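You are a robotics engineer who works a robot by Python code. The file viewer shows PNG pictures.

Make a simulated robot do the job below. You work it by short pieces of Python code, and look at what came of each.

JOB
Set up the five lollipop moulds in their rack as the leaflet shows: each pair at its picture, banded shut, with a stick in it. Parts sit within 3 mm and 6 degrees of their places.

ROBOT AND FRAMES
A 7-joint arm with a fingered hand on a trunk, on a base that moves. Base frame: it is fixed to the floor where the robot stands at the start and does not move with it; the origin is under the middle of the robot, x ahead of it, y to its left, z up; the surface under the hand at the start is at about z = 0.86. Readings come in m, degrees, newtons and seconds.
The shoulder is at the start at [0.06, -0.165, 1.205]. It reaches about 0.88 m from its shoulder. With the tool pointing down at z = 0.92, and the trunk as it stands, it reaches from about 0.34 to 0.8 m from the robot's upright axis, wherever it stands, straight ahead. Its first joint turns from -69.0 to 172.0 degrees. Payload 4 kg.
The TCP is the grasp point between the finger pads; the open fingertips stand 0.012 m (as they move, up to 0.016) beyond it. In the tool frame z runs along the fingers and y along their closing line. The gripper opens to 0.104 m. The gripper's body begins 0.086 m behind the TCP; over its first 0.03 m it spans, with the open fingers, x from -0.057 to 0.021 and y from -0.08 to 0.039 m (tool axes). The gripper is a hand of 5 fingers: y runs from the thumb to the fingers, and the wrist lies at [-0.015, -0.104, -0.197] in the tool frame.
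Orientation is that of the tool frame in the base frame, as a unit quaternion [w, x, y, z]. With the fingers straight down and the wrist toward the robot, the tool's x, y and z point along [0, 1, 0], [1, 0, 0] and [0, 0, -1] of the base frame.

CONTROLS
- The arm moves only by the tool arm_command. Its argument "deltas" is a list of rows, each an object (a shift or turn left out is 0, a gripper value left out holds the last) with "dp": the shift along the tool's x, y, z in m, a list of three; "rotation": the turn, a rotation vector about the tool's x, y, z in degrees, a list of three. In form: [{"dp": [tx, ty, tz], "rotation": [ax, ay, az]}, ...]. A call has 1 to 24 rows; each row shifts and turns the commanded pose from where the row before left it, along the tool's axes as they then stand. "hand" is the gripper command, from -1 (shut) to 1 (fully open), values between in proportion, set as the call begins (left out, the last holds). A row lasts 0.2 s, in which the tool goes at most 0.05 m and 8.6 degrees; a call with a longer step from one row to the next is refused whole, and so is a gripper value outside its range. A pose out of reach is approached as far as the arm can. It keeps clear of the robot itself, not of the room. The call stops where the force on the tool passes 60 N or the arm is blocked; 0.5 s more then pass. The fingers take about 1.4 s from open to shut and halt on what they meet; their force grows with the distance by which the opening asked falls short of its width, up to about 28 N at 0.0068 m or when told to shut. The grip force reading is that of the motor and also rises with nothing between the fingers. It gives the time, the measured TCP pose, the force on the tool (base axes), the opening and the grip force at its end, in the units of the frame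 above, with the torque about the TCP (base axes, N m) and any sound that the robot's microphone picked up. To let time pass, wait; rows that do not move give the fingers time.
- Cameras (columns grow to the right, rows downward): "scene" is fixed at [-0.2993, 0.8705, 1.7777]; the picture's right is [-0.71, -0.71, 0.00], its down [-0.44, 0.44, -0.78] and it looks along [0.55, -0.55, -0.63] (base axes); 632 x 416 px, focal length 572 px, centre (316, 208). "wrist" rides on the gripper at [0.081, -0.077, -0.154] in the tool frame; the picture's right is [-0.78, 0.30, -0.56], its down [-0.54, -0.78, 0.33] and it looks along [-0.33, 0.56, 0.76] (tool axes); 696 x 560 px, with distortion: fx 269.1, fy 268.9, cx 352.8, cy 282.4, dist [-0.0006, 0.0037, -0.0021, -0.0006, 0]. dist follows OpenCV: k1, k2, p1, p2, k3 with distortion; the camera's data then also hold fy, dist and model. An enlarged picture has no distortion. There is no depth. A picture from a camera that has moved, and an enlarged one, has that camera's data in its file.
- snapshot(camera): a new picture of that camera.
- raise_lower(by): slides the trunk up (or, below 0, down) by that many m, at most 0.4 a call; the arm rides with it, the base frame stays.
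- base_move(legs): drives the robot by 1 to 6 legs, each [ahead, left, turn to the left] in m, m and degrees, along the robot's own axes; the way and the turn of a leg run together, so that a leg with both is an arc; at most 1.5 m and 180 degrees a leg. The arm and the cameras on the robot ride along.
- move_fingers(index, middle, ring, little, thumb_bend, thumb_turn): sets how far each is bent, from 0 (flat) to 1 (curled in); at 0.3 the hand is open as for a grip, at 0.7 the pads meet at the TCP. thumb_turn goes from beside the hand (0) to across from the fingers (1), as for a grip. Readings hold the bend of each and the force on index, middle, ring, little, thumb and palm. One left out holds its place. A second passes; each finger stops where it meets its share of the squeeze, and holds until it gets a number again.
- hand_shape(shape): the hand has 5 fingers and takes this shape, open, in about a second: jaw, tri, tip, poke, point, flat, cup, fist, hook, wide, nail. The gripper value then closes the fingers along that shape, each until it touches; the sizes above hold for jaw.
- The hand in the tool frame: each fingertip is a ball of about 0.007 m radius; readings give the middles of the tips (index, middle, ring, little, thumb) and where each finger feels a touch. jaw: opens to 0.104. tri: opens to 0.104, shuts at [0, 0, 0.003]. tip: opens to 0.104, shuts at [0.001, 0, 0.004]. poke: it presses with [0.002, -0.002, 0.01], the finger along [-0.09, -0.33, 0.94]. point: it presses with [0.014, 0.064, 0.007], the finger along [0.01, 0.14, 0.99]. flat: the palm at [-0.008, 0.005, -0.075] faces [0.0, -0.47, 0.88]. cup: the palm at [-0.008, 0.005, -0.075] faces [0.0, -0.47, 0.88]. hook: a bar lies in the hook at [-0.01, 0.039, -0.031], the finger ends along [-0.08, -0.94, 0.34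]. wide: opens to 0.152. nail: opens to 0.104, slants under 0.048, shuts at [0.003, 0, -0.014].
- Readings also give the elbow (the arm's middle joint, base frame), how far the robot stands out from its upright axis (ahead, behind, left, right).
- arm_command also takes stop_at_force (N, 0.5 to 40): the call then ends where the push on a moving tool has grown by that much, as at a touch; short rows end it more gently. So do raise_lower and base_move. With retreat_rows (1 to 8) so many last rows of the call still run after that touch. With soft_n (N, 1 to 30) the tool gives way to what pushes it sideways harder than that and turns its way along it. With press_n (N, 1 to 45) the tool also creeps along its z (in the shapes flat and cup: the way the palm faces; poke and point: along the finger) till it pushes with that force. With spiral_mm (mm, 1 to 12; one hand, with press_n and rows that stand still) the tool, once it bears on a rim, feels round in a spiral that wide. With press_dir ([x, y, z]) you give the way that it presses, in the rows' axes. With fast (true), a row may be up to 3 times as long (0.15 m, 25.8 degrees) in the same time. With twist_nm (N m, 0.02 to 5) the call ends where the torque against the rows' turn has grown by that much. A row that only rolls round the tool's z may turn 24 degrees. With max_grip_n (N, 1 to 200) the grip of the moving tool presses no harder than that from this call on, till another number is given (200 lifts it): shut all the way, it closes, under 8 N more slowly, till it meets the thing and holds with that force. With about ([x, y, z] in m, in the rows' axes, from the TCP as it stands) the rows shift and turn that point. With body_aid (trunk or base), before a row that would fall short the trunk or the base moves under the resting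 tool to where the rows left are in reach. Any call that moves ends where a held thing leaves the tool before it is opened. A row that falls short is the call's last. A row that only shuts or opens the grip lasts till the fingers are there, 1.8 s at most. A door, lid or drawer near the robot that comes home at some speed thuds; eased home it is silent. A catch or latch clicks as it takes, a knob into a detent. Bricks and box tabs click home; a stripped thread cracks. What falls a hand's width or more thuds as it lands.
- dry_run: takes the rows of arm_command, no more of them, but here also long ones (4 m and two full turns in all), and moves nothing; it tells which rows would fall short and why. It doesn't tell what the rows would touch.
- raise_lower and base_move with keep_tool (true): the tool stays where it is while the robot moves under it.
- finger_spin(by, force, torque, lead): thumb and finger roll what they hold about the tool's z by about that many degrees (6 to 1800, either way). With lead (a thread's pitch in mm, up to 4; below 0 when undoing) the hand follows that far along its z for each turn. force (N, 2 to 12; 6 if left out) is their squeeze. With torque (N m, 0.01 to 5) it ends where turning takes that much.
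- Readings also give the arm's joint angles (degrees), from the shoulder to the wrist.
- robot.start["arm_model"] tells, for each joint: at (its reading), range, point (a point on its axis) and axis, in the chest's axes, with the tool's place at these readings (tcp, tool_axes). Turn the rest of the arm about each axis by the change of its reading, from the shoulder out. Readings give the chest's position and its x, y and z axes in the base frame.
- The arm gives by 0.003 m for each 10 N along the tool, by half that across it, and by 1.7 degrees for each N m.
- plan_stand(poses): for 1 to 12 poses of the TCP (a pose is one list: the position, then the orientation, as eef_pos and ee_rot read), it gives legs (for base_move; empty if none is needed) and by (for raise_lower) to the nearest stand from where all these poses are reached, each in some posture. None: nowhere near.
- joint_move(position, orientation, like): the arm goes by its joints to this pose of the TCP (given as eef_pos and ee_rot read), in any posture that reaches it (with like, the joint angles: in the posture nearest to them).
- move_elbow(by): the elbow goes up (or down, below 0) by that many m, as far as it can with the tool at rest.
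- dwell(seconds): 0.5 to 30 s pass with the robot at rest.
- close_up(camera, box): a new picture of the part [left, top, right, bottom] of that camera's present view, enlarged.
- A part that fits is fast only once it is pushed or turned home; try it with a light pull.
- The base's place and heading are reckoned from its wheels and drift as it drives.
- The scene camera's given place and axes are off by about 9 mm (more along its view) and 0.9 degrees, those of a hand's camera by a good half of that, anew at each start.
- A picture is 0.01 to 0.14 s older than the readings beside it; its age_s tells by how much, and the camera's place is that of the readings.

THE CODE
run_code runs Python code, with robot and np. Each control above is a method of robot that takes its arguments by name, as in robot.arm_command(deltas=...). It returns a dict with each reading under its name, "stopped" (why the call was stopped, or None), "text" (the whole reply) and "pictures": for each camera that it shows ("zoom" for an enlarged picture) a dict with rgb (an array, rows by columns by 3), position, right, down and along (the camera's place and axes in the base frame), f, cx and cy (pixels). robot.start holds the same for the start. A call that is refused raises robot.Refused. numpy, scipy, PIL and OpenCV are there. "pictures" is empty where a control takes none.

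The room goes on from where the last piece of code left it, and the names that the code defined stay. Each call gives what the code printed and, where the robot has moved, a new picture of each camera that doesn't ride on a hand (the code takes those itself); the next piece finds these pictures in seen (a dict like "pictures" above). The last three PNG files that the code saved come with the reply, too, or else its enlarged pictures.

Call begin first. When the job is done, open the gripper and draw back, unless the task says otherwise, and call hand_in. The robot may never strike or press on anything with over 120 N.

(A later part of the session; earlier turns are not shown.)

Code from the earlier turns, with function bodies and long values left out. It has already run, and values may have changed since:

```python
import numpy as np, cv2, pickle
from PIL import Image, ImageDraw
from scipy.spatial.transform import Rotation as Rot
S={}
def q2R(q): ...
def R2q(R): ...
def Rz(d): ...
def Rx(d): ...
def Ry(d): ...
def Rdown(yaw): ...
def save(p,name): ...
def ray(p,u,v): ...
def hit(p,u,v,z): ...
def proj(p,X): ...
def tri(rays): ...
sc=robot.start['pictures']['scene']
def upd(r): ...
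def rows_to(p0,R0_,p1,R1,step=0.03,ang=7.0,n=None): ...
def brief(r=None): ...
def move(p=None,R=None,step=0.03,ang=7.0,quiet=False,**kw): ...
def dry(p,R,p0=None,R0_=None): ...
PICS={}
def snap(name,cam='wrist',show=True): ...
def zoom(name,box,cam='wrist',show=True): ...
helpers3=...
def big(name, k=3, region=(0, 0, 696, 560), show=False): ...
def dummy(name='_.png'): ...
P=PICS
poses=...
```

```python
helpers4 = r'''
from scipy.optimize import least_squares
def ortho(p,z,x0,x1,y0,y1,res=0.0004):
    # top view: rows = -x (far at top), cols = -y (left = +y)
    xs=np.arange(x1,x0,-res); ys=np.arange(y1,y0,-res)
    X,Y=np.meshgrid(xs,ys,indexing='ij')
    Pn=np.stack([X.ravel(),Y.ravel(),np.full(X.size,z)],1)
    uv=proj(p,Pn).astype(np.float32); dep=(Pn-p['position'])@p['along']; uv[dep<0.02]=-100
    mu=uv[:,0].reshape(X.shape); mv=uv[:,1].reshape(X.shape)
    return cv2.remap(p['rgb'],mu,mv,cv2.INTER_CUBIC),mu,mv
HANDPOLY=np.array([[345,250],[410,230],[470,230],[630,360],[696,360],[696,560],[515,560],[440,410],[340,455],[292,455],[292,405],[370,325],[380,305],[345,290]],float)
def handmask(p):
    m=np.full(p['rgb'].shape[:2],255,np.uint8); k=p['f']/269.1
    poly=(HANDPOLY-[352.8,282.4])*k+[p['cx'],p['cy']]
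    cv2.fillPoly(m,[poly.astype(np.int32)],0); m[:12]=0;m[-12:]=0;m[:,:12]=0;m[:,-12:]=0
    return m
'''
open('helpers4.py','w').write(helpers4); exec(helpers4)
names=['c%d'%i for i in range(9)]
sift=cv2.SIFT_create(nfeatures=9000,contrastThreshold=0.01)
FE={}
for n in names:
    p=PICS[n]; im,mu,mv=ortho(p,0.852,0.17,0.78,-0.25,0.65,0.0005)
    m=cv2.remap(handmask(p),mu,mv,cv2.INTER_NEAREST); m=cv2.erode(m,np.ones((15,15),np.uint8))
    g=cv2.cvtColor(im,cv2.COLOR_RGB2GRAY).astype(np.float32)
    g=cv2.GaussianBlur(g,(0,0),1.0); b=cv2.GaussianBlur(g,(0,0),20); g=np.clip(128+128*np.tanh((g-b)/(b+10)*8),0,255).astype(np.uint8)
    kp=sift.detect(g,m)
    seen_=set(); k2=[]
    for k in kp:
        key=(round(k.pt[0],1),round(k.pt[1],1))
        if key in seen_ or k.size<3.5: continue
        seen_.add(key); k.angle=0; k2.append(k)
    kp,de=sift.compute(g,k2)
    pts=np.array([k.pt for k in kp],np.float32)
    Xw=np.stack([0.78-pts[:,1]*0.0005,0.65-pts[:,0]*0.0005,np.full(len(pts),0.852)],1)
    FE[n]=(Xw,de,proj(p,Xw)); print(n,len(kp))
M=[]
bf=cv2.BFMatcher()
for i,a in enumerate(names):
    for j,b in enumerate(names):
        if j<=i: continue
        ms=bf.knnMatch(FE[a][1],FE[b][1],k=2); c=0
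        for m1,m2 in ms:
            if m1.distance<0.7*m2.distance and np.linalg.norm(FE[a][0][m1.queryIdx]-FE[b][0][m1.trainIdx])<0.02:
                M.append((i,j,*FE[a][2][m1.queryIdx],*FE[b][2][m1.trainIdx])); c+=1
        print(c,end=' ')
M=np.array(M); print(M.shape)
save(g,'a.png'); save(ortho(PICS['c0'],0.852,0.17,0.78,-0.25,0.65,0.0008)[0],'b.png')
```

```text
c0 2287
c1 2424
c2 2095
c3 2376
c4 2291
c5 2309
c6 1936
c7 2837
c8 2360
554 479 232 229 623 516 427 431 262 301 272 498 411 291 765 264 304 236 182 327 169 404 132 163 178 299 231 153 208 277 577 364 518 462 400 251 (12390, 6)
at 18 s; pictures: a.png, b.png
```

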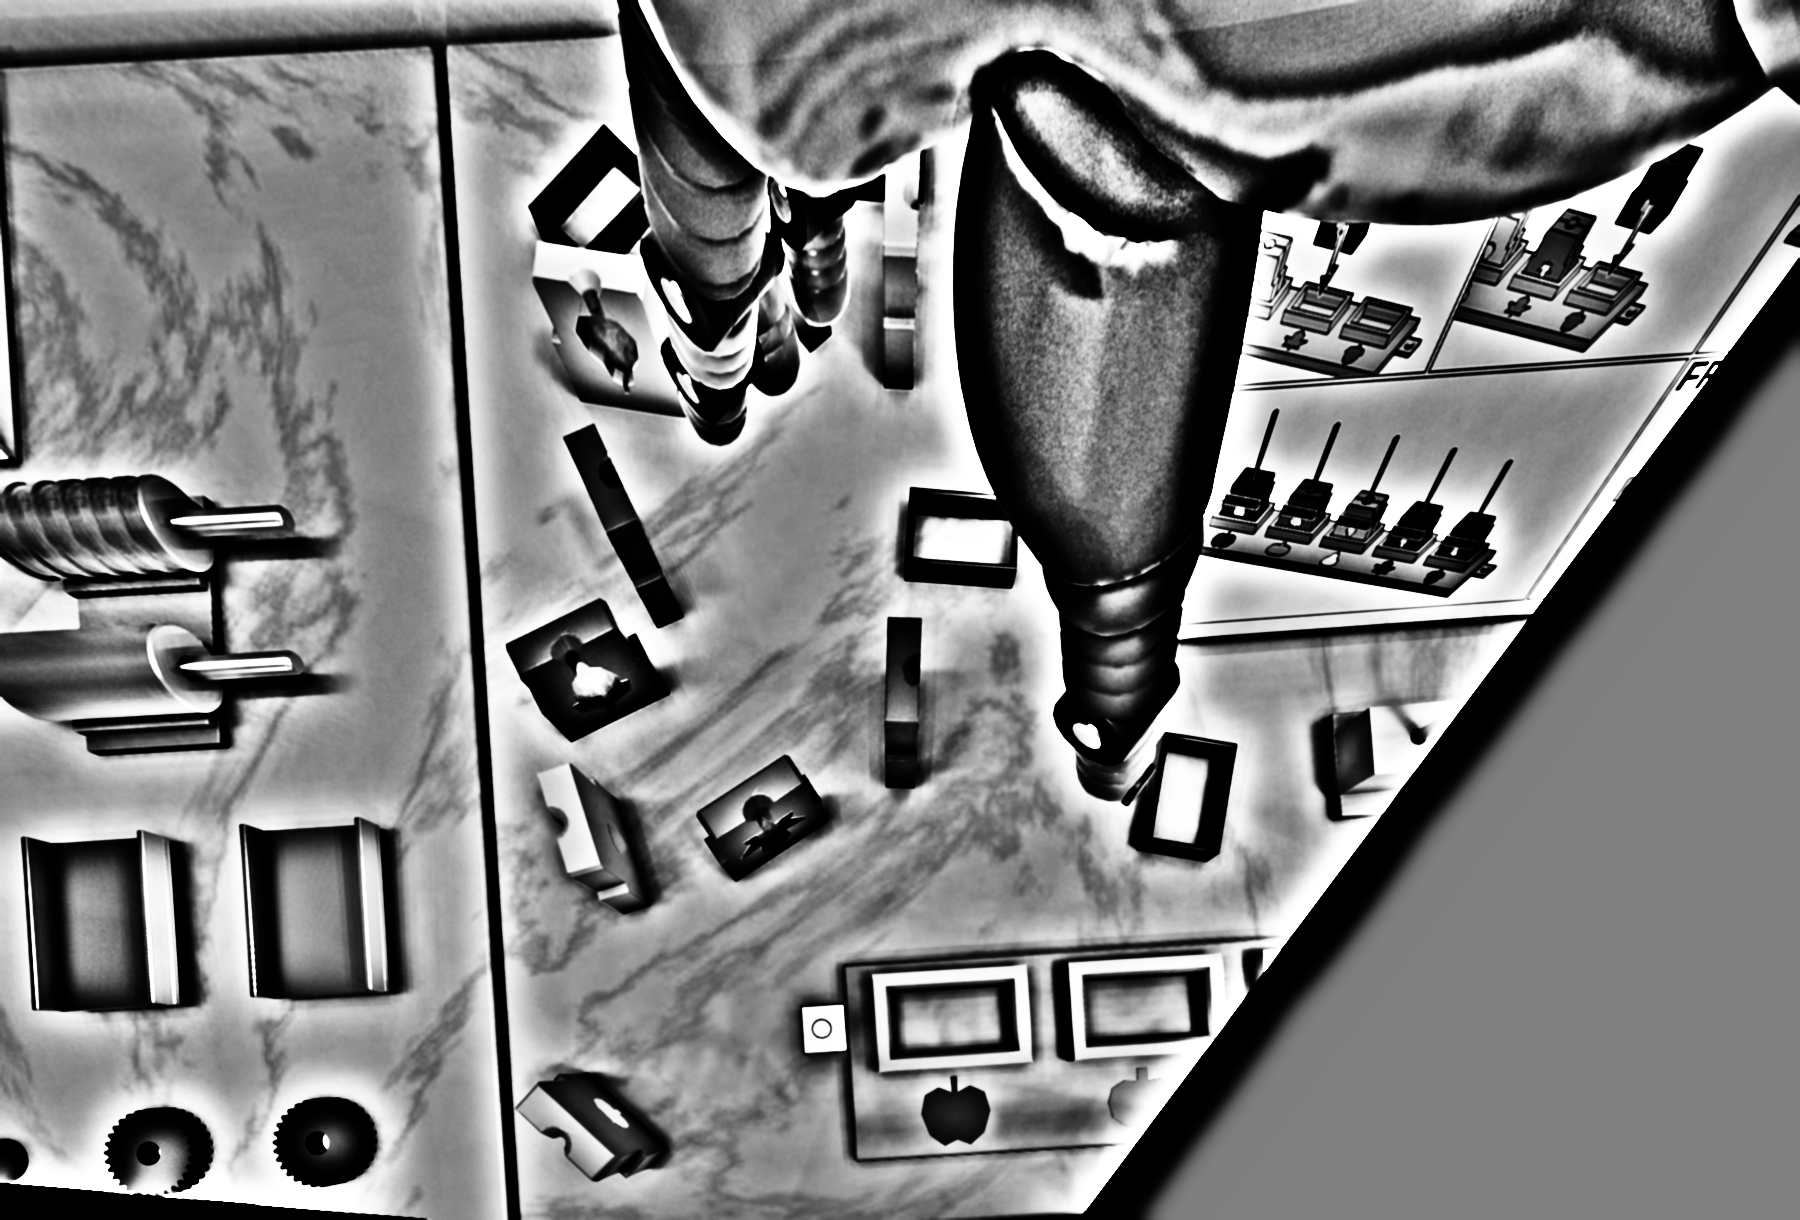

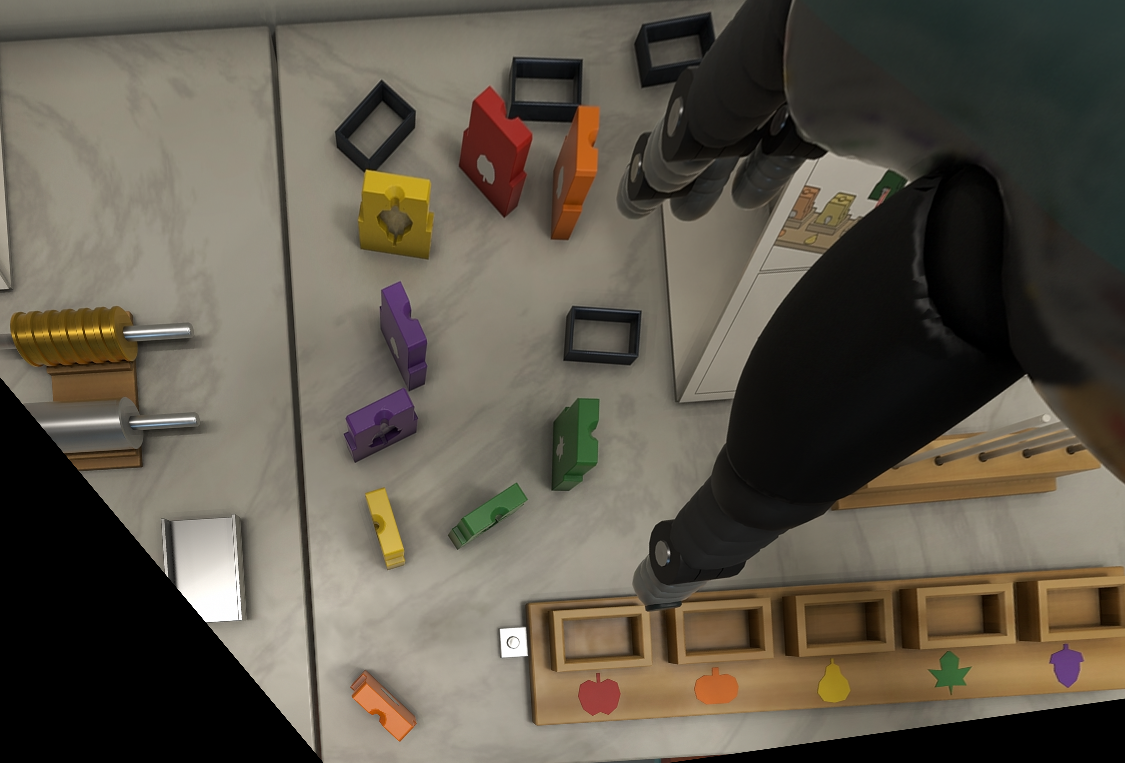

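```python
def camR(p):
    Rm=np.stack([p['right'],p['down'],p['along']],1); U,_,Vt=np.linalg.svd(Rm); return U@Vt
CR=np.array([camR(PICS[n]) for n in names]); CP=np.array([PICS[n]['position'] for n in names])
I=M[:,0].astype(int); J=M[:,1].astype(int)
p=PICS['c0']
def nd(uv): return np.c_[(uv[:,0]-p['cx'])/p['f'],(uv[:,1]-p['cy'])/p['f'],np.ones(len(uv))]
A=nd(M[:,2:4]); B=nd(M[:,4:6])
def model(x,per=None):
    dR=Rot.from_rotvec(x[:3]).as_matrix()
    Rr=CR@dR; Pp=CP+CR@x[3:6]
    if per is not None:
        per=per.reshape(-1,6); Rr=Rot.from_rotvec(per[:,:3]).as_matrix()@Rr; Pp=Pp+per[:,3:]
    sc_=np.array([1+x[7],1+x[7],1])
    da=np.einsum('nij,nj->ni',Rr[I],A*sc_); db=np.einsum('nij,nj->ni',Rr[J],B*sc_)
    Xa=Pp[I]+da*((x[6]-Pp[I,2])/da[:,2])[:,None]; Xb=Pp[J]+db*((x[6]-Pp[J,2])/db[:,2])[:,None]
    return (Xa-Xb)[:,:2]*1000
x0=np.array([0,0,0,0,0,0,0.852,0])
s=least_squares(lambda x:model(x).ravel(),x0,loss='cauchy',f_scale=1.0,x_scale=0.001); s=least_squares(lambda x:model(x).ravel(),s.x,loss='cauchy',f_scale=0.4,x_scale=0.001)
e=np.linalg.norm(model(s.x),axis=1); print(np.degrees(s.x[:3]),s.x[3:],np.percentile(e,[25,50,75,90]))
def f2(x): return np.r_[model(x[:8],x[8:]).ravel()]
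good=e<2.0
def f3(x):
    r=model(x[:8],x[8:])[good].ravel()
    r=np.sign(r)*np.sqrt(np.log1p((r/0.3)**2))
    per=x[8:].reshape(-1,6)
    return np.r_[r*0.3,(per[:,:3]/np.radians(0.05)).ravel(),(per[:,3:]/0.0003).ravel()]
s2=least_squares(f3,np.r_[s.x,np.zeros(54)],x_scale=0.001)
e2=np.linalg.norm(model(s2.x[:8],s2.x[8:]),axis=1); print(np.degrees(s2.x[:3]),s2.x[3:8],np.percentile(e2,[25,50,75,90]))
per=s2.x[8:].reshape(-1,6); print(np.c_[np.degrees(per[:,:3]),per[:,3:]*1000])
dummy()
```

```text
[-0.2888  0.1186 -0.2273] [ 0.0029 -0.0061 -0.0028  0.8601 -0.0068] [0.9276 1.7378 2.5963 3.962 ]
[-0.3171 -0.0641 -0.2582] [ 0.004  -0.0059 -0.0006  0.8609 -0.0021] [0.2862 0.5558 1.2016 3.327 ]
[[ 0.0275  0.0054 -0.0301  0.0444 -0.4153 -0.3786]
 [ 0.0306  0.0245 -0.0333 -0.4256  0.4862 -0.4464]
 [ 0.0428 -0.0272  0.0419  0.8836  0.3089 -0.6016]
 [ 0.0494  0.0141  0.0267 -0.078  -0.3751  0.1174]
 [ 0.0304  0.067   0.0291 -0.3424  0.094   0.3895]
 [-0.029  -0.0047  0.0343  0.23   -0.2077 -0.11  ]
 [-0.0211 -0.0071 -0.021  -0.5824 -0.1119  0.5614]
 [-0.0737  0.0606 -0.0079 -0.2403 -0.1693  0.1071]
 [ 0.0286 -0.0812 -0.0191  0.5104  0.3896  0.3612]]
at 18 s; pictures: _.png
```

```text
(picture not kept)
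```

```python
def model(x,per=None,full=False):
    dR=Rot.from_rotvec(x[:3]).as_matrix()
    Rr=CR@dR; Pp=CP+CR@x[3:6]
    if per is not None:
        per=per.reshape(-1,6); Rr=Rot.from_rotvec(per[:,:3]).as_matrix()@Rr; Pp=Pp+per[:,3:]
    def und(A):
        a=A.copy(); r2=(a[:,:2]**2).sum(1)
        a[:,0]=a[:,0]*(1+x[7]+x[11]*r2)+x[9]; a[:,1]=a[:,1]*(1+x[7]+x[8]+x[11]*r2)+x[10]; return a
    da=np.einsum('nij,nj->ni',Rr[I],und(A)); db=np.einsum('nij,nj->ni',Rr[J],und(B))
    Xa=Pp[I]+da*((x[6]-Pp[I,2])/da[:,2])[:,None]; Xb=Pp[J]+db*((x[6]-Pp[J,2])/db[:,2])[:,None]
    if full: return Xa,Xb
    return (Xa-Xb)[:,:2]*1000
NP=12
x=np.r_[s2.x[:8],np.zeros(4),s2.x[8:]]
for it,scl in enumerate([1,0.6,0.4,0.3,0.25,0.2,0.2]):
    e=np.linalg.norm(model(x[:NP],x[NP:]),axis=1); w=1/(1+(e/scl)**2)
    def f3(x):
        per=x[NP:].reshape(-1,6)
        return np.r_[(model(x[:NP],x[NP:])*w[:,None]).ravel(),(per[:,:3]/np.radians(0.1)).ravel()*0.3,(per[:,3:]/0.0005).ravel()*0.3]
    x=least_squares(f3,x,x_scale=0.001,max_nfev=5).x
    e=np.linalg.norm(model(x[:NP],x[NP:]),axis=1)
    print(np.degrees(x[:3]),x[3:NP],np.percentile(e,[25,50,75,90]))
per=x[NP:].reshape(-1,6); print(np.c_[np.degrees(per[:,:3]),per[:,3:]*1000])
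Xa,Xb=model(x[:NP],x[NP:],True)
im=np.zeros((610,900,3),np.uint8)
for X,ee in zip(Xa,e):
    cv2.circle(im,(int((0.65-X[1])*1000),int((0.78-X[0])*1000)),2,(0,255,0) if ee<0.3 else (255,255,0) if ee<0.7 else (255,0,0),-1)
save(im,'a.png'); XCAL=x.copy()
```

```text
[-0.3926 -0.1829 -0.2445] [ 0.0084 -0.0086  0.0029  0.8856 -0.0024 -0.0001  0.001  -0.0001 -0.001 ] [0.223  0.4526 1.0853 3.0648]
[-0.394  -0.198  -0.2474] [ 0.0061 -0.0073  0.0018  0.8734 -0.0018 -0.0001  0.0012 -0.0001 -0.001 ] [0.2243 0.4622 1.1234 3.1963]
[-0.3852 -0.1939 -0.2507] [ 0.0049 -0.0065  0.0011  0.8665 -0.0014 -0.0002  0.0011 -0.     -0.0008] [0.2276 0.4695 1.1439 3.2518]
[-0.3757 -0.1865 -0.2532] [ 0.0045 -0.0062  0.0009  0.8638 -0.001  -0.0002  0.0011 -0.     -0.0007] [0.2292 0.4729 1.152  3.2834]
[-0.3677 -0.1796 -0.2553] [ 0.0043 -0.0061  0.0008  0.8627 -0.0008 -0.0002  0.001   0.     -0.0006] [0.2294 0.4745 1.1552 3.2954]
[-0.3595 -0.1716 -0.2579] [ 0.0042 -0.006   0.0007  0.8619 -0.0006 -0.0002  0.001   0.     -0.0005] [0.2299 0.4748 1.1573 3.2852]
[-0.3557 -0.1675 -0.259 ] [ 0.0041 -0.006   0.0007  0.8618 -0.0004 -0.0002  0.0009  0.0001 -0.0004] [0.2297 0.475  1.1567 3.2858]
[[ 0.0459  0.0056 -0.0389  0.0106 -0.7569 -0.6674]
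 [ 0.0256 -0.0114 -0.0565 -0.7213  0.7979 -0.5109]
 [ 0.0517 -0.0078  0.055   1.2257  0.2067 -0.7732]
 [ 0.1124  0.0211  0.0458  0.1027 -0.3294 -0.0602]
 [ 0.058   0.09    0.039  -0.3978  0.2774  0.5926]
 [ 0.0032  0.0052  0.0602  0.3386 -0.5274 -0.1014]
 [-0.0648 -0.01   -0.0658 -1.0478 -0.0556  0.6443]
 [-0.1188  0.1102 -0.035  -0.3082 -0.2268  0.1928]
 [ 0.0176 -0.0808  0.0113  0.7975  0.6142  0.6834]]
at 18 s; pictures: a.png
```

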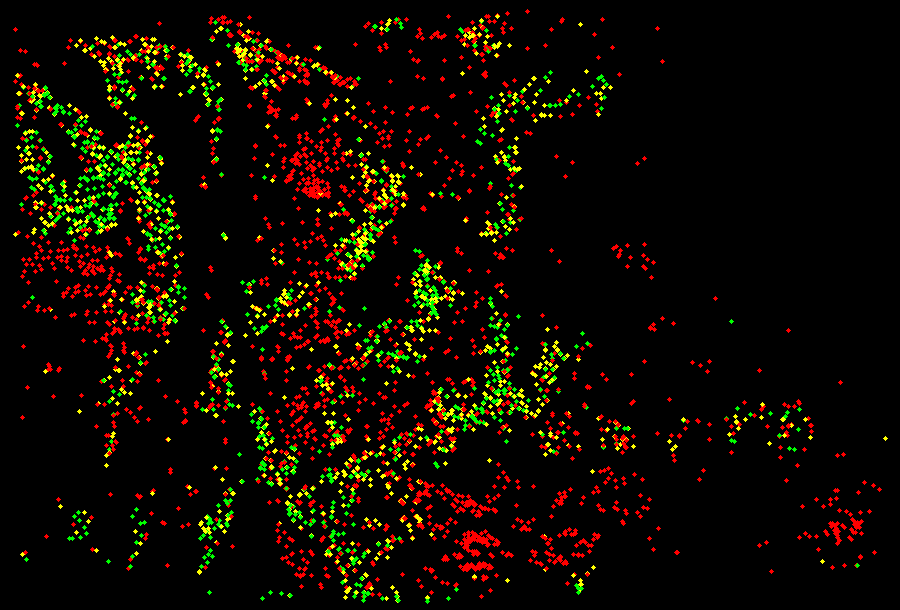

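```python
x=np.r_[XCAL[:7],XCAL[NP:]]
def mdl(x):
    r=model(np.r_[x[:7],np.zeros(5)],x[7:]); 
    dR=Rot.from_rotvec(x[:3]).as_matrix(); h=(CP+CR@x[3:6])[:,2].mean()+x[7:].reshape(-1,6)[:,5].mean()-x[6]
    return r*0.36/h
for it,scl in enumerate([0.6,0.4,0.3,0.25,0.25]):
    e=np.linalg.norm(mdl(x),axis=1); w=1/(1+(e/scl)**2)
    def f3(x):
        per=x[7:].reshape(-1,6)
        return np.r_[(mdl(x)*w[:,None]).ravel(),(per[:,:3]/np.radians(0.07)).ravel()*0.3,(per[:,3:]/0.0005).ravel()*0.3]
    sol=least_squares(f3,x,x_scale=0.001,max_nfev=6); x=sol.x
print(np.degrees(x[:3]),x[3:7],np.percentile(e,[25,50,75,90]))
cov=np.linalg.inv(sol.jac.T@sol.jac)*0.09; print('sd',np.sqrt(np.diag(cov))[:7]*[57.3,57.3,57.3,1000,1000,1000,1000])
per=x[7:].reshape(-1,6); print(np.c_[np.degrees(per[:,:3]),per[:,3:]*1000])
CAL=x[:6].copy(); ZT=x[6]
helpers5=r'''
def camR(p):
    Rm=np.stack([p['right'],p['down'],p['along']],1); U,_,Vt=np.linalg.svd(Rm); return U@Vt
def setcam(p,Rm,pos):
    q=dict(p); q['position']=np.array(pos); q['right'],q['down'],q['along']=Rm[:,0].copy(),Rm[:,1].copy(),Rm[:,2].copy(); return q
def cal(p,per=None):
    if p.get('cal'): return p
    Rm=camR(p); pos=p['position']+Rm@CAL[3:6]; Rm=Rm@Rot.from_rotvec(CAL[:3]).as_matrix()
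    if per is not None: Rm=Rot.from_rotvec(per[:3]).as_matrix()@Rm; pos=pos+per[3:]
    q=setcam(p,Rm,pos); q['cal']=True; return q
def gridimg(im,x0,x1,y0,y1,res,step=0.01):
    im=im.copy()
    for x in np.arange(np.ceil(x0/step)*step,x1,step):
        v=int(round((x1-x)/res)); cv2.line(im,(0,v),(8,v),(0,255,255),1); cv2.putText(im,'%d'%round(x*1000),(10,v+4),0,0.35,(0,255,255),1)
    for y in np.arange(np.ceil(y0/step)*step,y1,step):
        u=int(round((y1-y)/res)); cv2.line(im,(u,0),(u,8),(0,255,255),1); cv2.putText(im,'%d'%round(y*1000),(u-10,20),0,0.35,(0,255,255),1)
    return im
def crop(p,X,rad=0.05,size=600):
    # virtual pinhole camera aimed at X, upright
    X=np.array(X,float); d=X-p['position']; dist=np.linalg.norm(d); a=d/dist
    r=np.cross(a,[0,0,1.]); 
    if np.linalg.norm(r)<0.2: r=np.cross(a,[1.,0,0])
    r/=np.linalg.norm(r); dn=np.cross(a,r); f=size/2/(rad/dist)
    u,v=np.meshgrid(np.arange(size)-size/2,np.arange(size)-size/2)
    Pn=p['position']+a+(u.ravel()/f)[:,None]*r+(v.ravel()/f)[:,None]*dn
    uv=proj(p,Pn).astype(np.float32)
    rgb=cv2.remap(p['rgb'],uv[:,0].reshape(size,size),uv[:,1].reshape(size,size),cv2.INTER_CUBIC)
    return dict(rgb=rgb,position=p['position'],right=r,down=dn,along=a,f=f,cx=size/2,cy=size/2,cal=True)
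def sheet(ims,cols=3):
    ims=[i['rgb'] if isinstance(i,dict) else i for i in ims]
    while len(ims)%cols: ims.append(np.zeros_like(ims[0]))
    return np.vstack([np.hstack(ims[i:i+cols]) for i in range(0,len(ims),cols)])
'''
open('helpers5.py','w').write(helpers5); exec(helpers5)
C={n:cal(PICS[n],per[i]) for i,n in enumerate(names)}
ims=[crop(C[n],[0.27,0.17,0.88],0.06,500) for n in ['c0','c1','c3','c4','c5','c8']]
save(sheet(ims),'a.png')
ims2=[crop(C[n],[0.385,0.355,0.885],0.045,500) for n in ['c0','c1','c2','c3','c4','c8']]
save(sheet(ims2),'b.png')
ims3=[crop(C[n],[0.38,0.27,0.885],0.045,500) for n in ['c0','c1','c2','c3','c4','c8']]
save(sheet(ims3),'c.png')
```

```text
[-0.3425 -0.0904 -0.2722] [ 0.0042 -0.006   0.0003  0.8607] [0.2193 0.4531 1.1    3.1352]
sd [0.0504 0.0378 0.08   0.5694 0.4462 0.8611 1.2815]
[[ 0.0468 -0.0173 -0.0306 -0.0625 -0.5719 -0.5981]
 [ 0.0073 -0.0098 -0.0644 -0.8307  0.8249 -0.614 ]
 [ 0.0655 -0.0319  0.0644  1.2592  0.2024 -0.8933]
 [ 0.0887  0.0223  0.031  -0.1373 -0.8071  0.17  ]
 [ 0.0179  0.0951  0.0178 -0.315   0.1737  0.7153]
 [-0.0165  0.0149  0.0528  0.4542 -0.3701 -0.1176]
 [-0.0534 -0.0401 -0.0478 -0.8763  0.1774  0.5717]
 [-0.0783  0.0515 -0.0172 -0.254  -0.2089  0.1065]
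 [-0.0188 -0.0734  0.0017  0.7625  0.5794  0.6597]]
at 18 s; pictures: a.png, b.png, c.png
```

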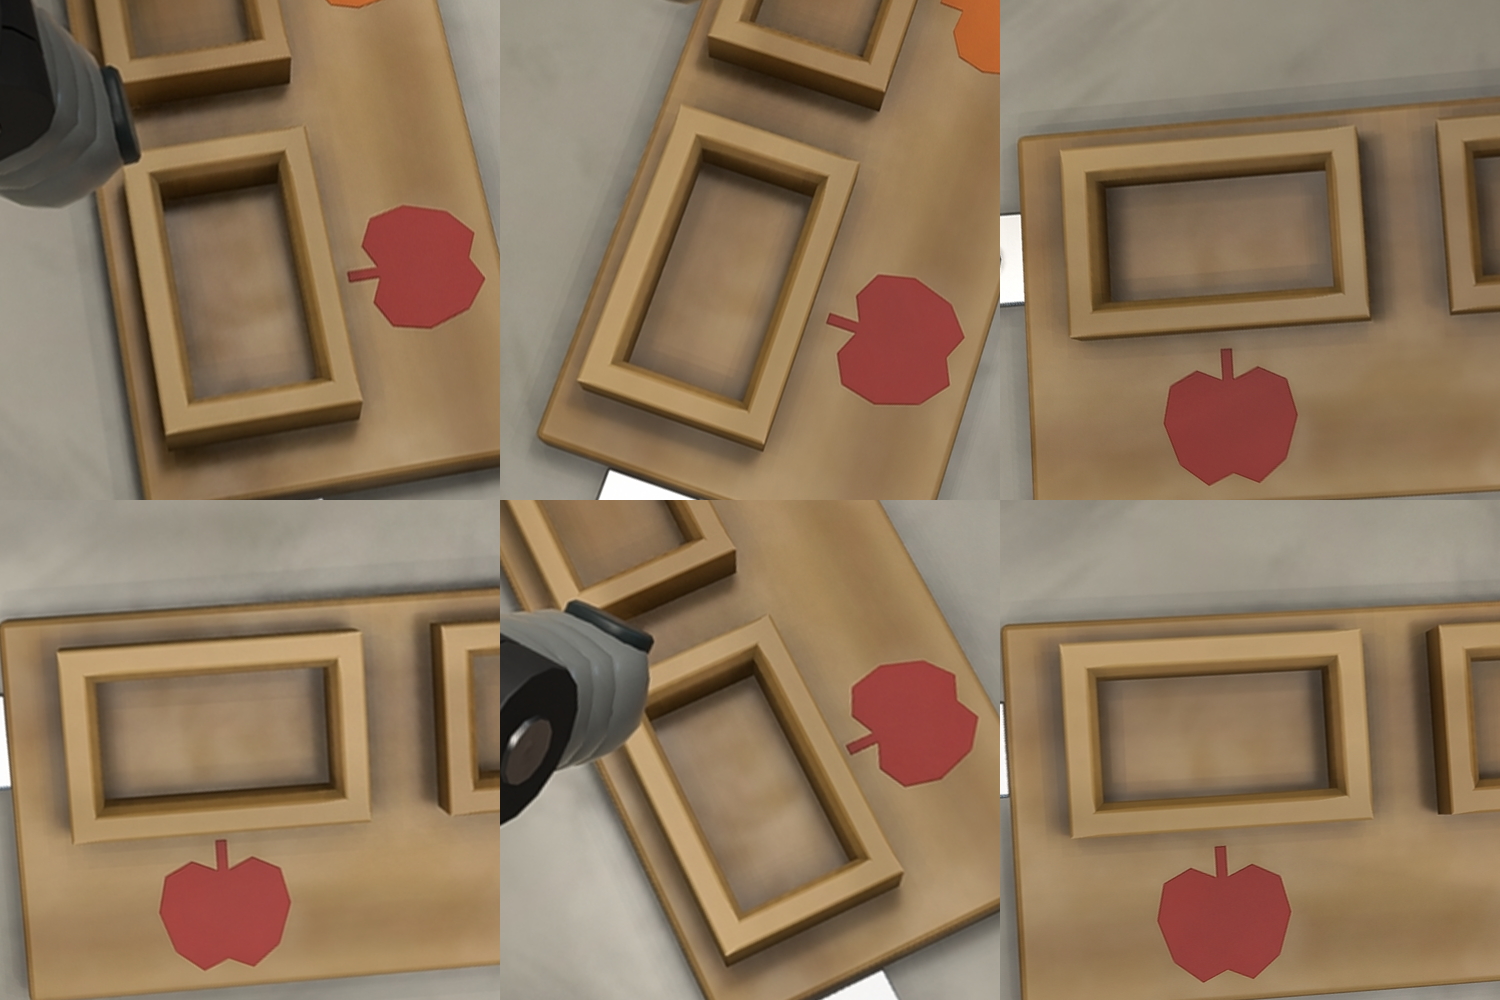

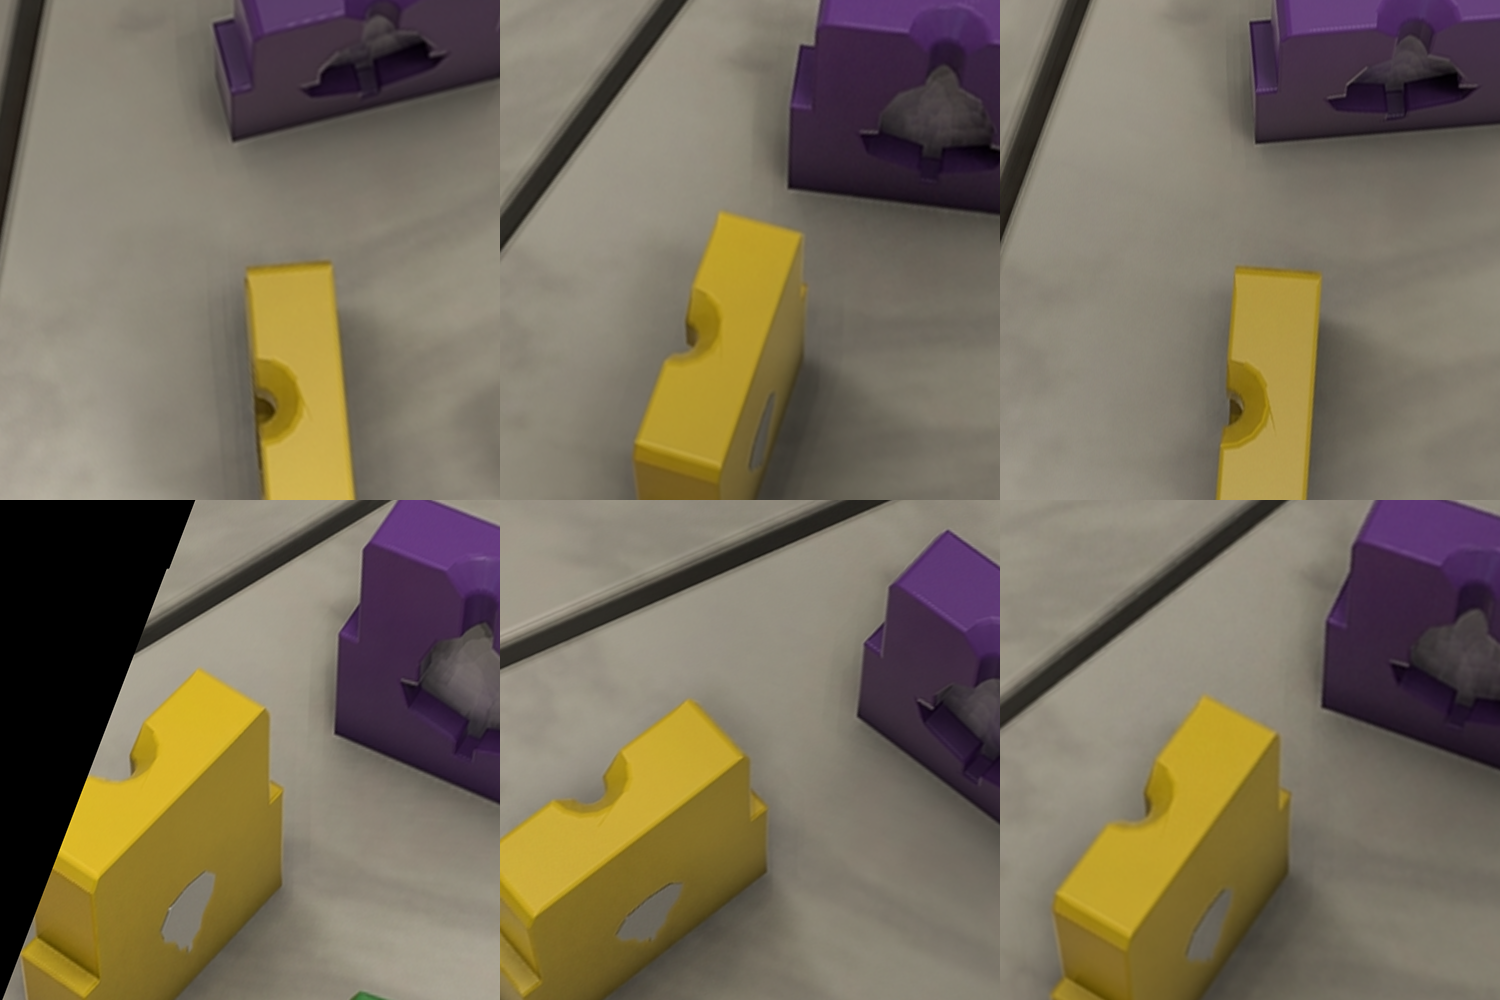

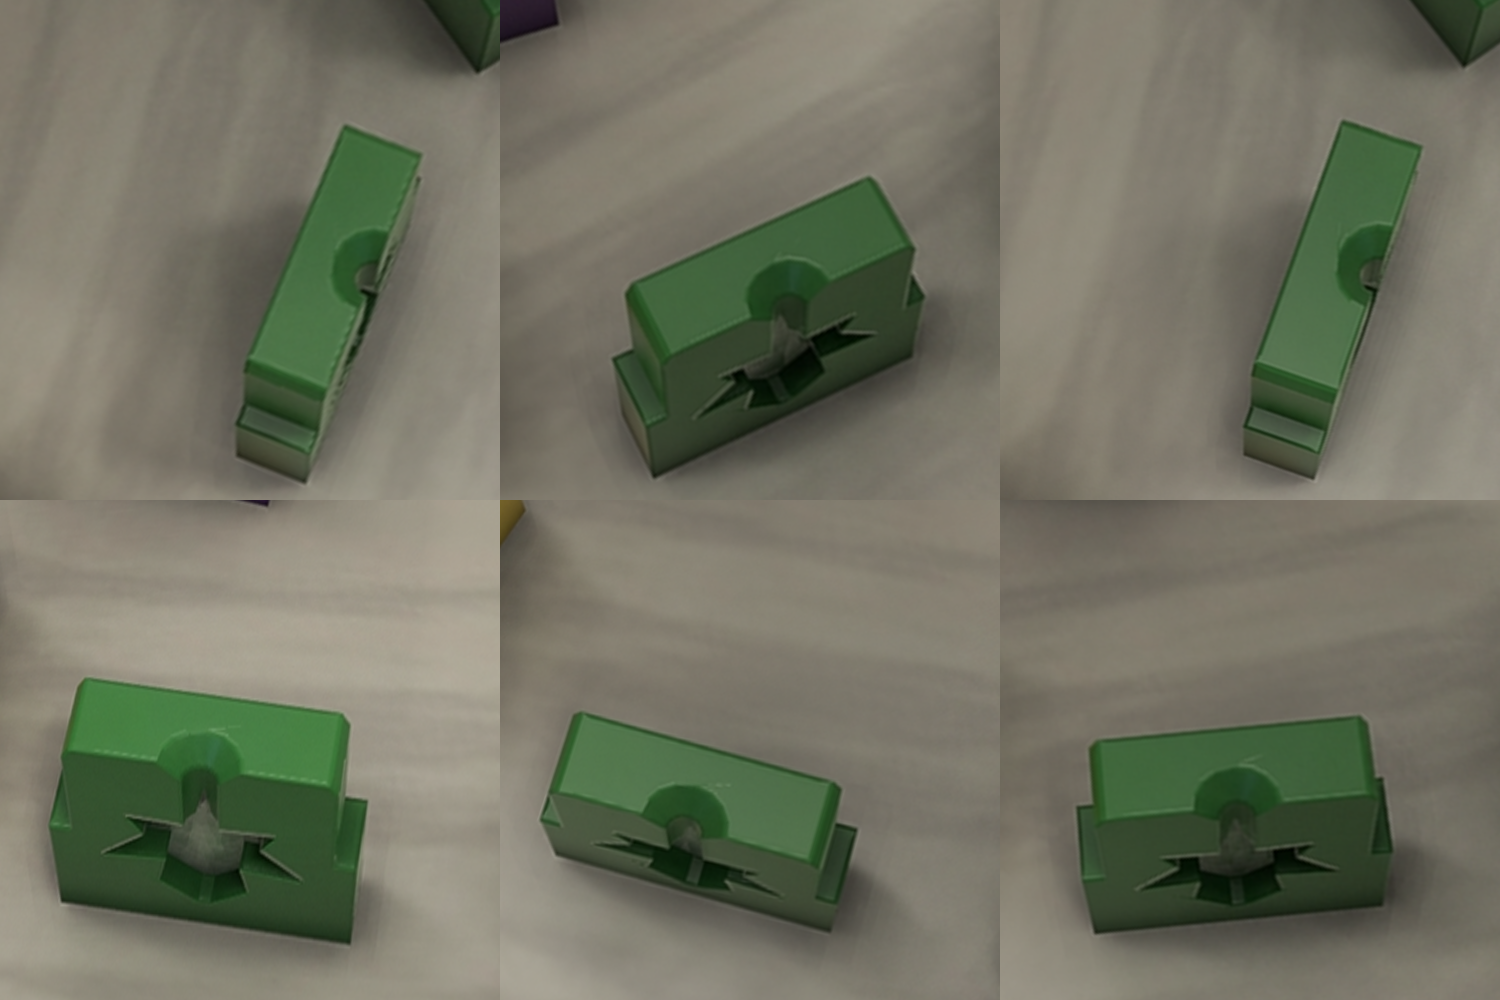

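```python
def tp(ims,pts,size=500,cols=3):
    rs=[]
    for u,v in pts:
        i=int(v//size)*cols+int(u//size); rs.append(ray(ims[i],u%size,v%size))
    X,e=tri(rs); print((X*1000).round(1),(np.array(e)*1000).round(1)); return X
print('half')
bl=tp(ims3,[(307,484),(655,478),(1316,479),(61,902),(556,855),(1095,934)])
br=tp(ims3,[(913,357),(351,943),(832,932),(1383,906)])
sl=tp(ims3,[(310,455),(648,428),(1319,454),(50,824),(1082,878)])
sr=tp(ims3,[(358,868),(838,903),(1392,852),(923,296)])
tbl=tp(ims3,[(248,360),(634,281),(1256,364),(86,678),(580,712),(1097,741)])
tbr=tp(ims3,[(345,125),(868,177),(1343,121),(341,712),(834,782),(1360,716)])
tfr=tp(ims3,[(421,153),(911,243),(1421,146),(334,785),(815,863),(1370,793)])
sil=tp(ims3,[(68,824),(1105,878),(666,421)]); sir=tp(ims3,[(335,866),(817,897),(1373,851)])
n=np.linalg.norm
print(n(bl-br),n(sl-sr),n(tbl-tbr),n(tbr-tfr),n(sil-sir))
print('pocket')
nl=tp(ims,[(361,402),(766,443),(1072,337),(73,842),(903,874),(1073,836)])
fl=tp(ims,[(166,436),(580,380),(1061,151),(58,650),(728,957),(1060,645)])
nr=tp(ims,[(305,127),(858,161),(1370,316),(371,819),(768,617),(1372,817)])
fr=tp(ims,[(683,106),(1356,127),(360,631),(1360,630)])
inl=tp(ims,[(332,380),(749,411),(1093,311),(94,816),(868,859),(1095,811)])
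ifr=tp(ims,[(697,134),(1334,153),(338,658),(1338,655),(150,172)])
bfr=tp(ims,[(165,200),(703,166),(1326,170),(326,666),(1323,667)])
bnr=tp(ims,[(278,183),(812,196),(754,672),(1330,789),(329,788)])
ap=tp(ims,[(348,277),(828,318),(1226,349),(221,840),(848,750),(1220,846)])
print(n(nl-fl),n(nl-nr),n(bfr-bnr))
ims4=[crop(C[n],[0.385,0.06,0.865],0.045,500) for n in ['c2','c3','c4','c6','c7','c8']]
save(sheet(ims4),'a.png')
ims5=[crop(C[n],[0.51,0.17,0.865],0.045,500) for n in ['c0','c2','c3','c4','c7','c8']]
save(sheet(ims5),'b.png')
ims6=[crop(C[n],[0.40,-0.08,0.92],0.11,500) for n in ['c0','c1','c3','c5','c7','c4']]
save(sheet(ims6),'c.png')
```

```text
half
[342.6 283.1 861.3] [0.2 0.2 0.2 0.1 0.2 0.1]
[372.6 238.1 860.6] [0.2 0.2 0.2 0.1]
[342.8 283.3 890.8] [0.3 0.5 0.3 0.3 0.5]
[372.8 238.3 890. ] [0.3 0.2 0.3 0.2]
[357.3 286.2 918.9] [0.2 0.4 0.3 0.1 0.1 0.1]
[380.7 250.3 919.3] [0.2 0.3 0.1 0.1 0.2 0.1]
[369.8 242.5 918.6] [0.1 0.1 0.2 0.2 0.3 0.4]
[344.1 279.7 893.2] [0.4 0.5 0.7]
[370.5 241.2 891.1] [0.2 0.  0.2]
0.05408773561254953 0.05407408338811406 0.042877719119842624 0.013441685034572229 0.046768882324544125
pocket
[249.1 212.2 884.3] [0.1 0.6 0.1 0.2 0.5 0.5]
[294.2 215.3 884.5] [0.1 0.4 0.2 0.4 0.4 0.1]
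[253.7 141.3 885.2] [0.4 0.5 0.2 0.  0.3 0.2]
[298.6 144.2 884.8] [0.2 0.1 0.2 0.2]
[255.3 206.9 886.2] [0.2 0.4 0.1 0.5 0.2 0.1]
[292.3 149.5 885.7] [0.1 0.1 0.2 0.2 0.3]
[289.9 151.8 873.8] [0.8 1.2 0.3 0.9 1.1]
[260.8 150.4 875.7] [0.8 0.8 0.2 0.5 1. ]
[246.8 176.6 872.5] [0.  0.  0.1 0.1 0.1 0.1]
0.04519747137142714 0.07104031212820835 0.029135345461468776
at 18 s; pictures: a.png, b.png, c.png
```

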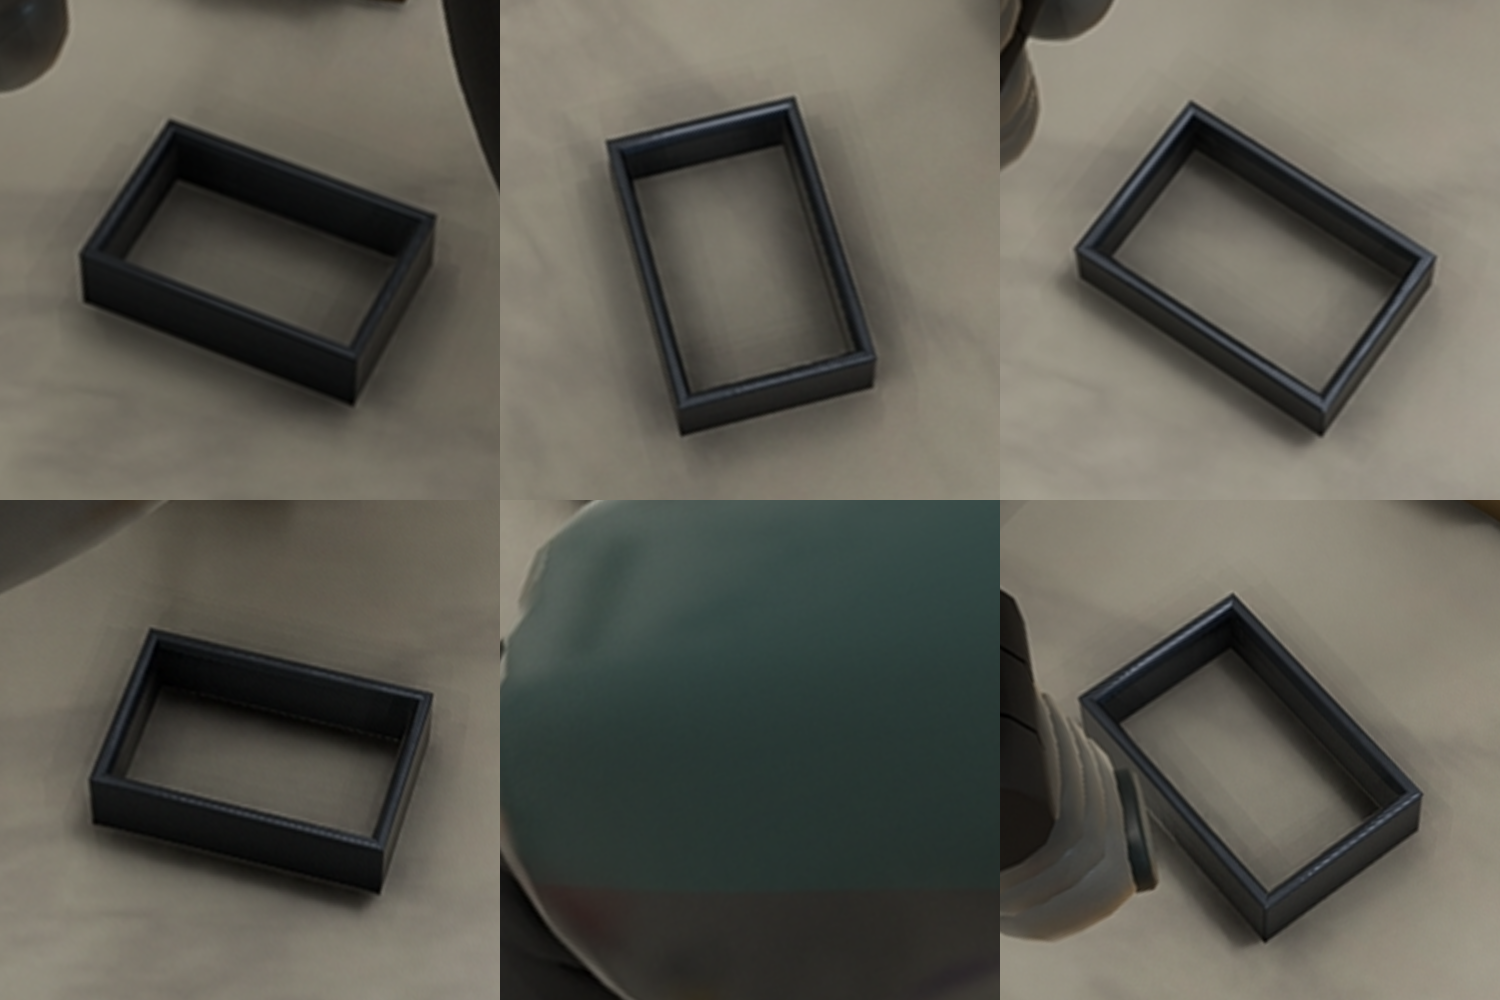

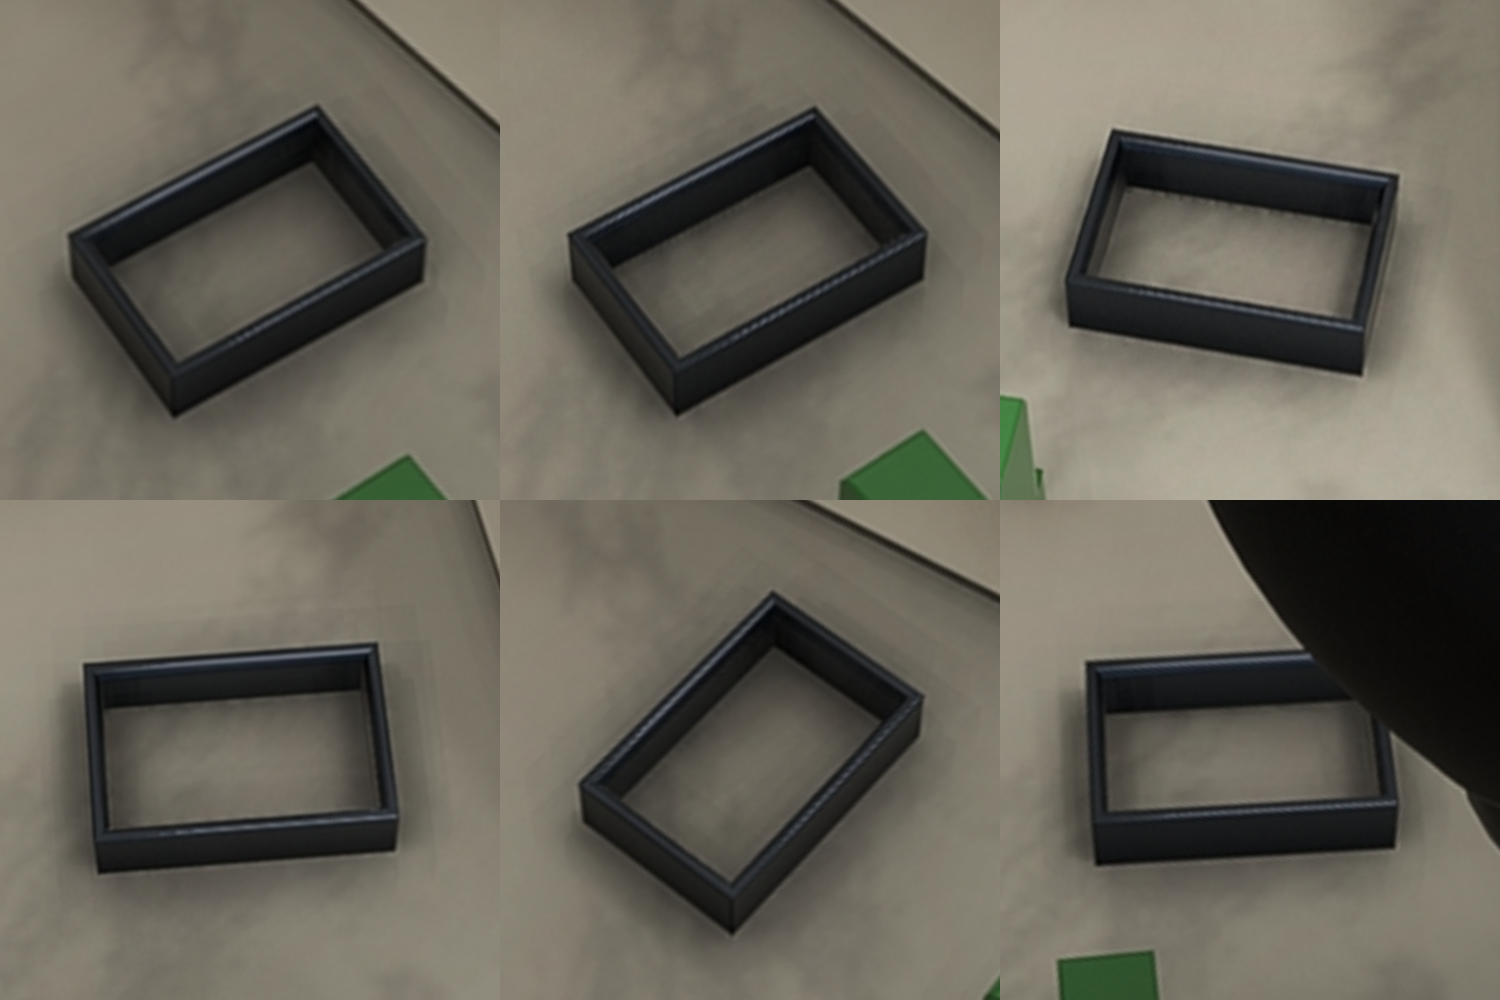

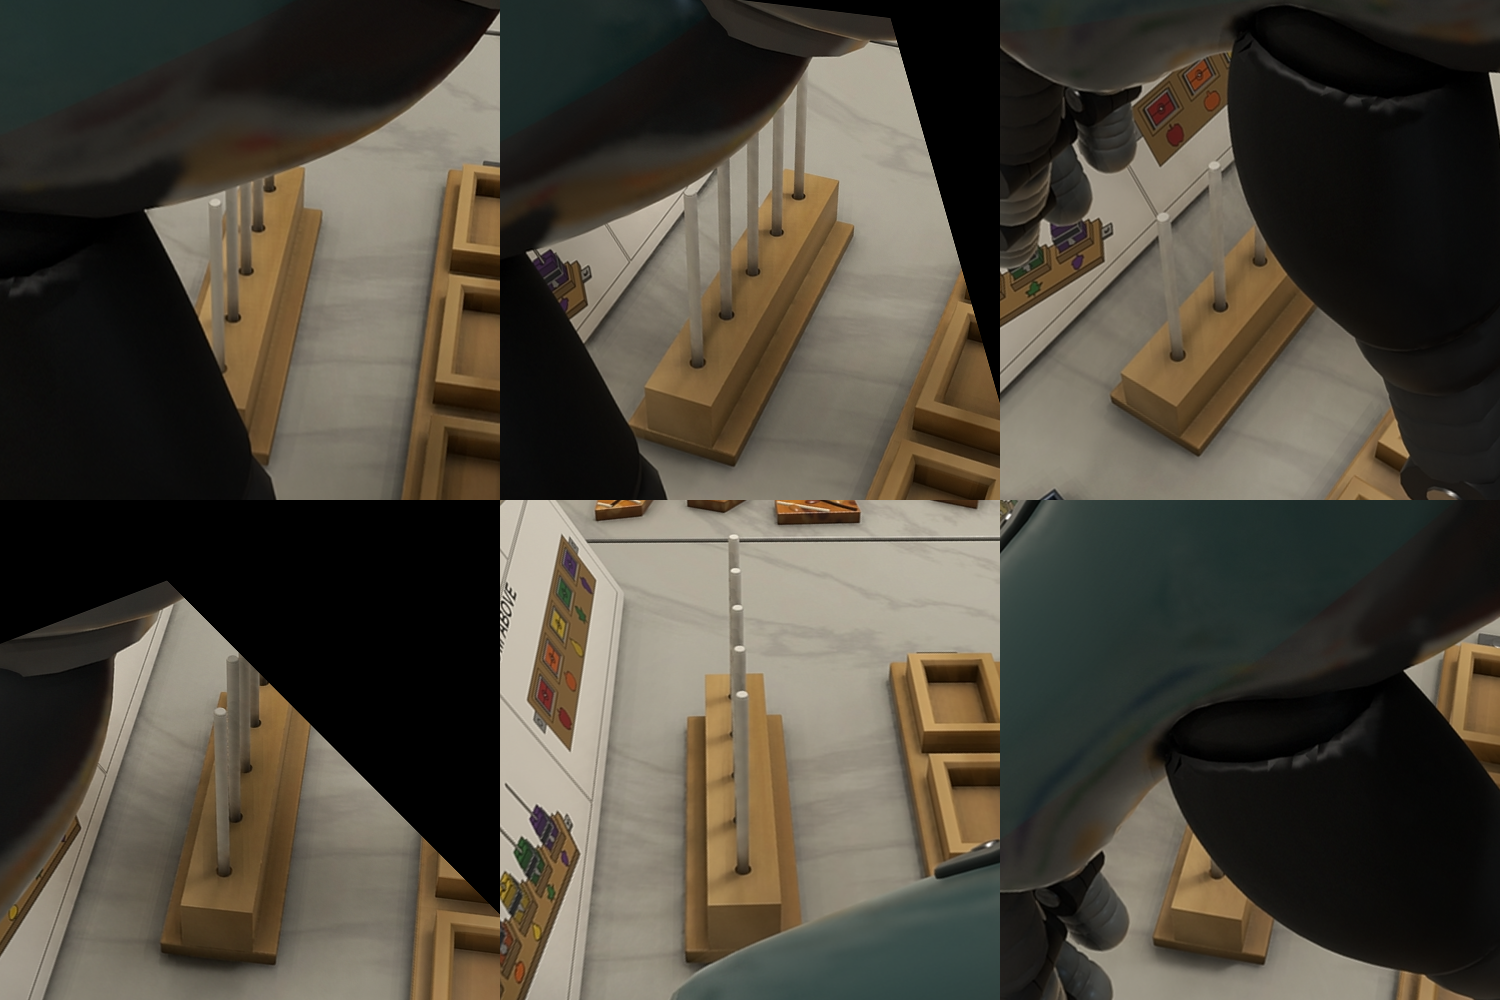

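```python
n=np.linalg.norm
print('band')
a=tp(ims5,[(69,235),(569,235),(1114,128),(83,664),(580,785),(1086,662)])
b=tp(ims5,[(318,104),(816,106),(1399,175),(378,643),(773,591)])
c=tp(ims5,[(427,239),(928,232),(1364,330),(399,817),(924,696),(1398,805)])
d=tp(ims5,[(173,374),(676,371),(1066,281),(95,840),(731,897),(1093,821)])
d2=tp(ims5,[(175,418),(677,416),(1069,326),(98,874),(732,936),(1095,865)])
c2=tp(ims5,[(423,281),(923,278),(1362,376),(396,851),(920,735),(1395,848)])
print(n(a-b),n(b-c),n(c-d),n(d-a),n(d2-c2))
print('stick')
t=tp(ims6,[(216,203),(691,192),(1162,216),(219,711),(742,694)])
h=tp(ims6,[(698,363),(1177,356),(224,871),(743,869)])
t2=tp(ims6,[(1214,165),(232,659),(739,649)])
h2=tp(ims6,[(233,319),(726,315),(1220,307),(237,817)])
h5=tp(ims6,[(270,188),(799,196),(264,683)])
h3=tp(ims6,[(247,271),(753,272),(1260,263),(248,769)])
print(hit(ims6[4],734-500,537-500,t[2]))
for k in ['w4']: pass
save(sheet([crop(C['c3'],[0.55,0.02,1.03],0.09,700),crop(C['c7'],[0.50,0.02,0.92],0.09,700),crop(C['c7'],[0.49,-0.17,0.92],0.09,700),crop(C['c7'],[0.54,-0.17,1.0],0.09,700)],2),'a.png')
save(sheet([crop(C[k],[0.73,0.0,0.88],0.07,500) for k in ['c2','c7','c0']]+[crop(sc,[0.73,0.0,0.88],0.07,500)],2),'b.png')
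```

```text
band
[526.6 197.5 874.5] [0.1 0.2 0.4 0.2 0.2 0. ]
[523.2 144.8 874.6] [0.1 0.1 0.  0.1 0.1]
[488.3 147.3 874.6] [0.1 0.2 0.1 0.1 0.  0.2]
[492.  199.7 874.5] [0.3 0.2 0.2 0.1 0.2 0.1]
[491.7 200.  861. ] [0.2 0.1 0.1 0.  0.2 0.1]
[488.3 147.1 860.8] [0.1 0.1 0.1 0.1 0.  0. ]
0.05282630581617655 0.03496348523473309 0.052549122074576536 0.03464978050236998 0.05302679791023387
stick
[400.4 -30.4 983.6] [0.5 0.5 0.5 0.4 0.1]
[400.1 -30.1 894.8] [0.3 0.3 0.2 0.3]
[403.4 -62.5 983.4] [0.1 0.1 0.1]
[402.3 -61.2 895.6] [0.7 0.3 0.1 0.7]
[ 409.8 -155.2  897. ] [0.3 0.2 0.4]
[404.2 -92.2 896.5] [0.5 0.3 0.3 0.5]
[ 0.4113 -0.1578  0.9836]
at 18 s; pictures: a.png, b.png
```

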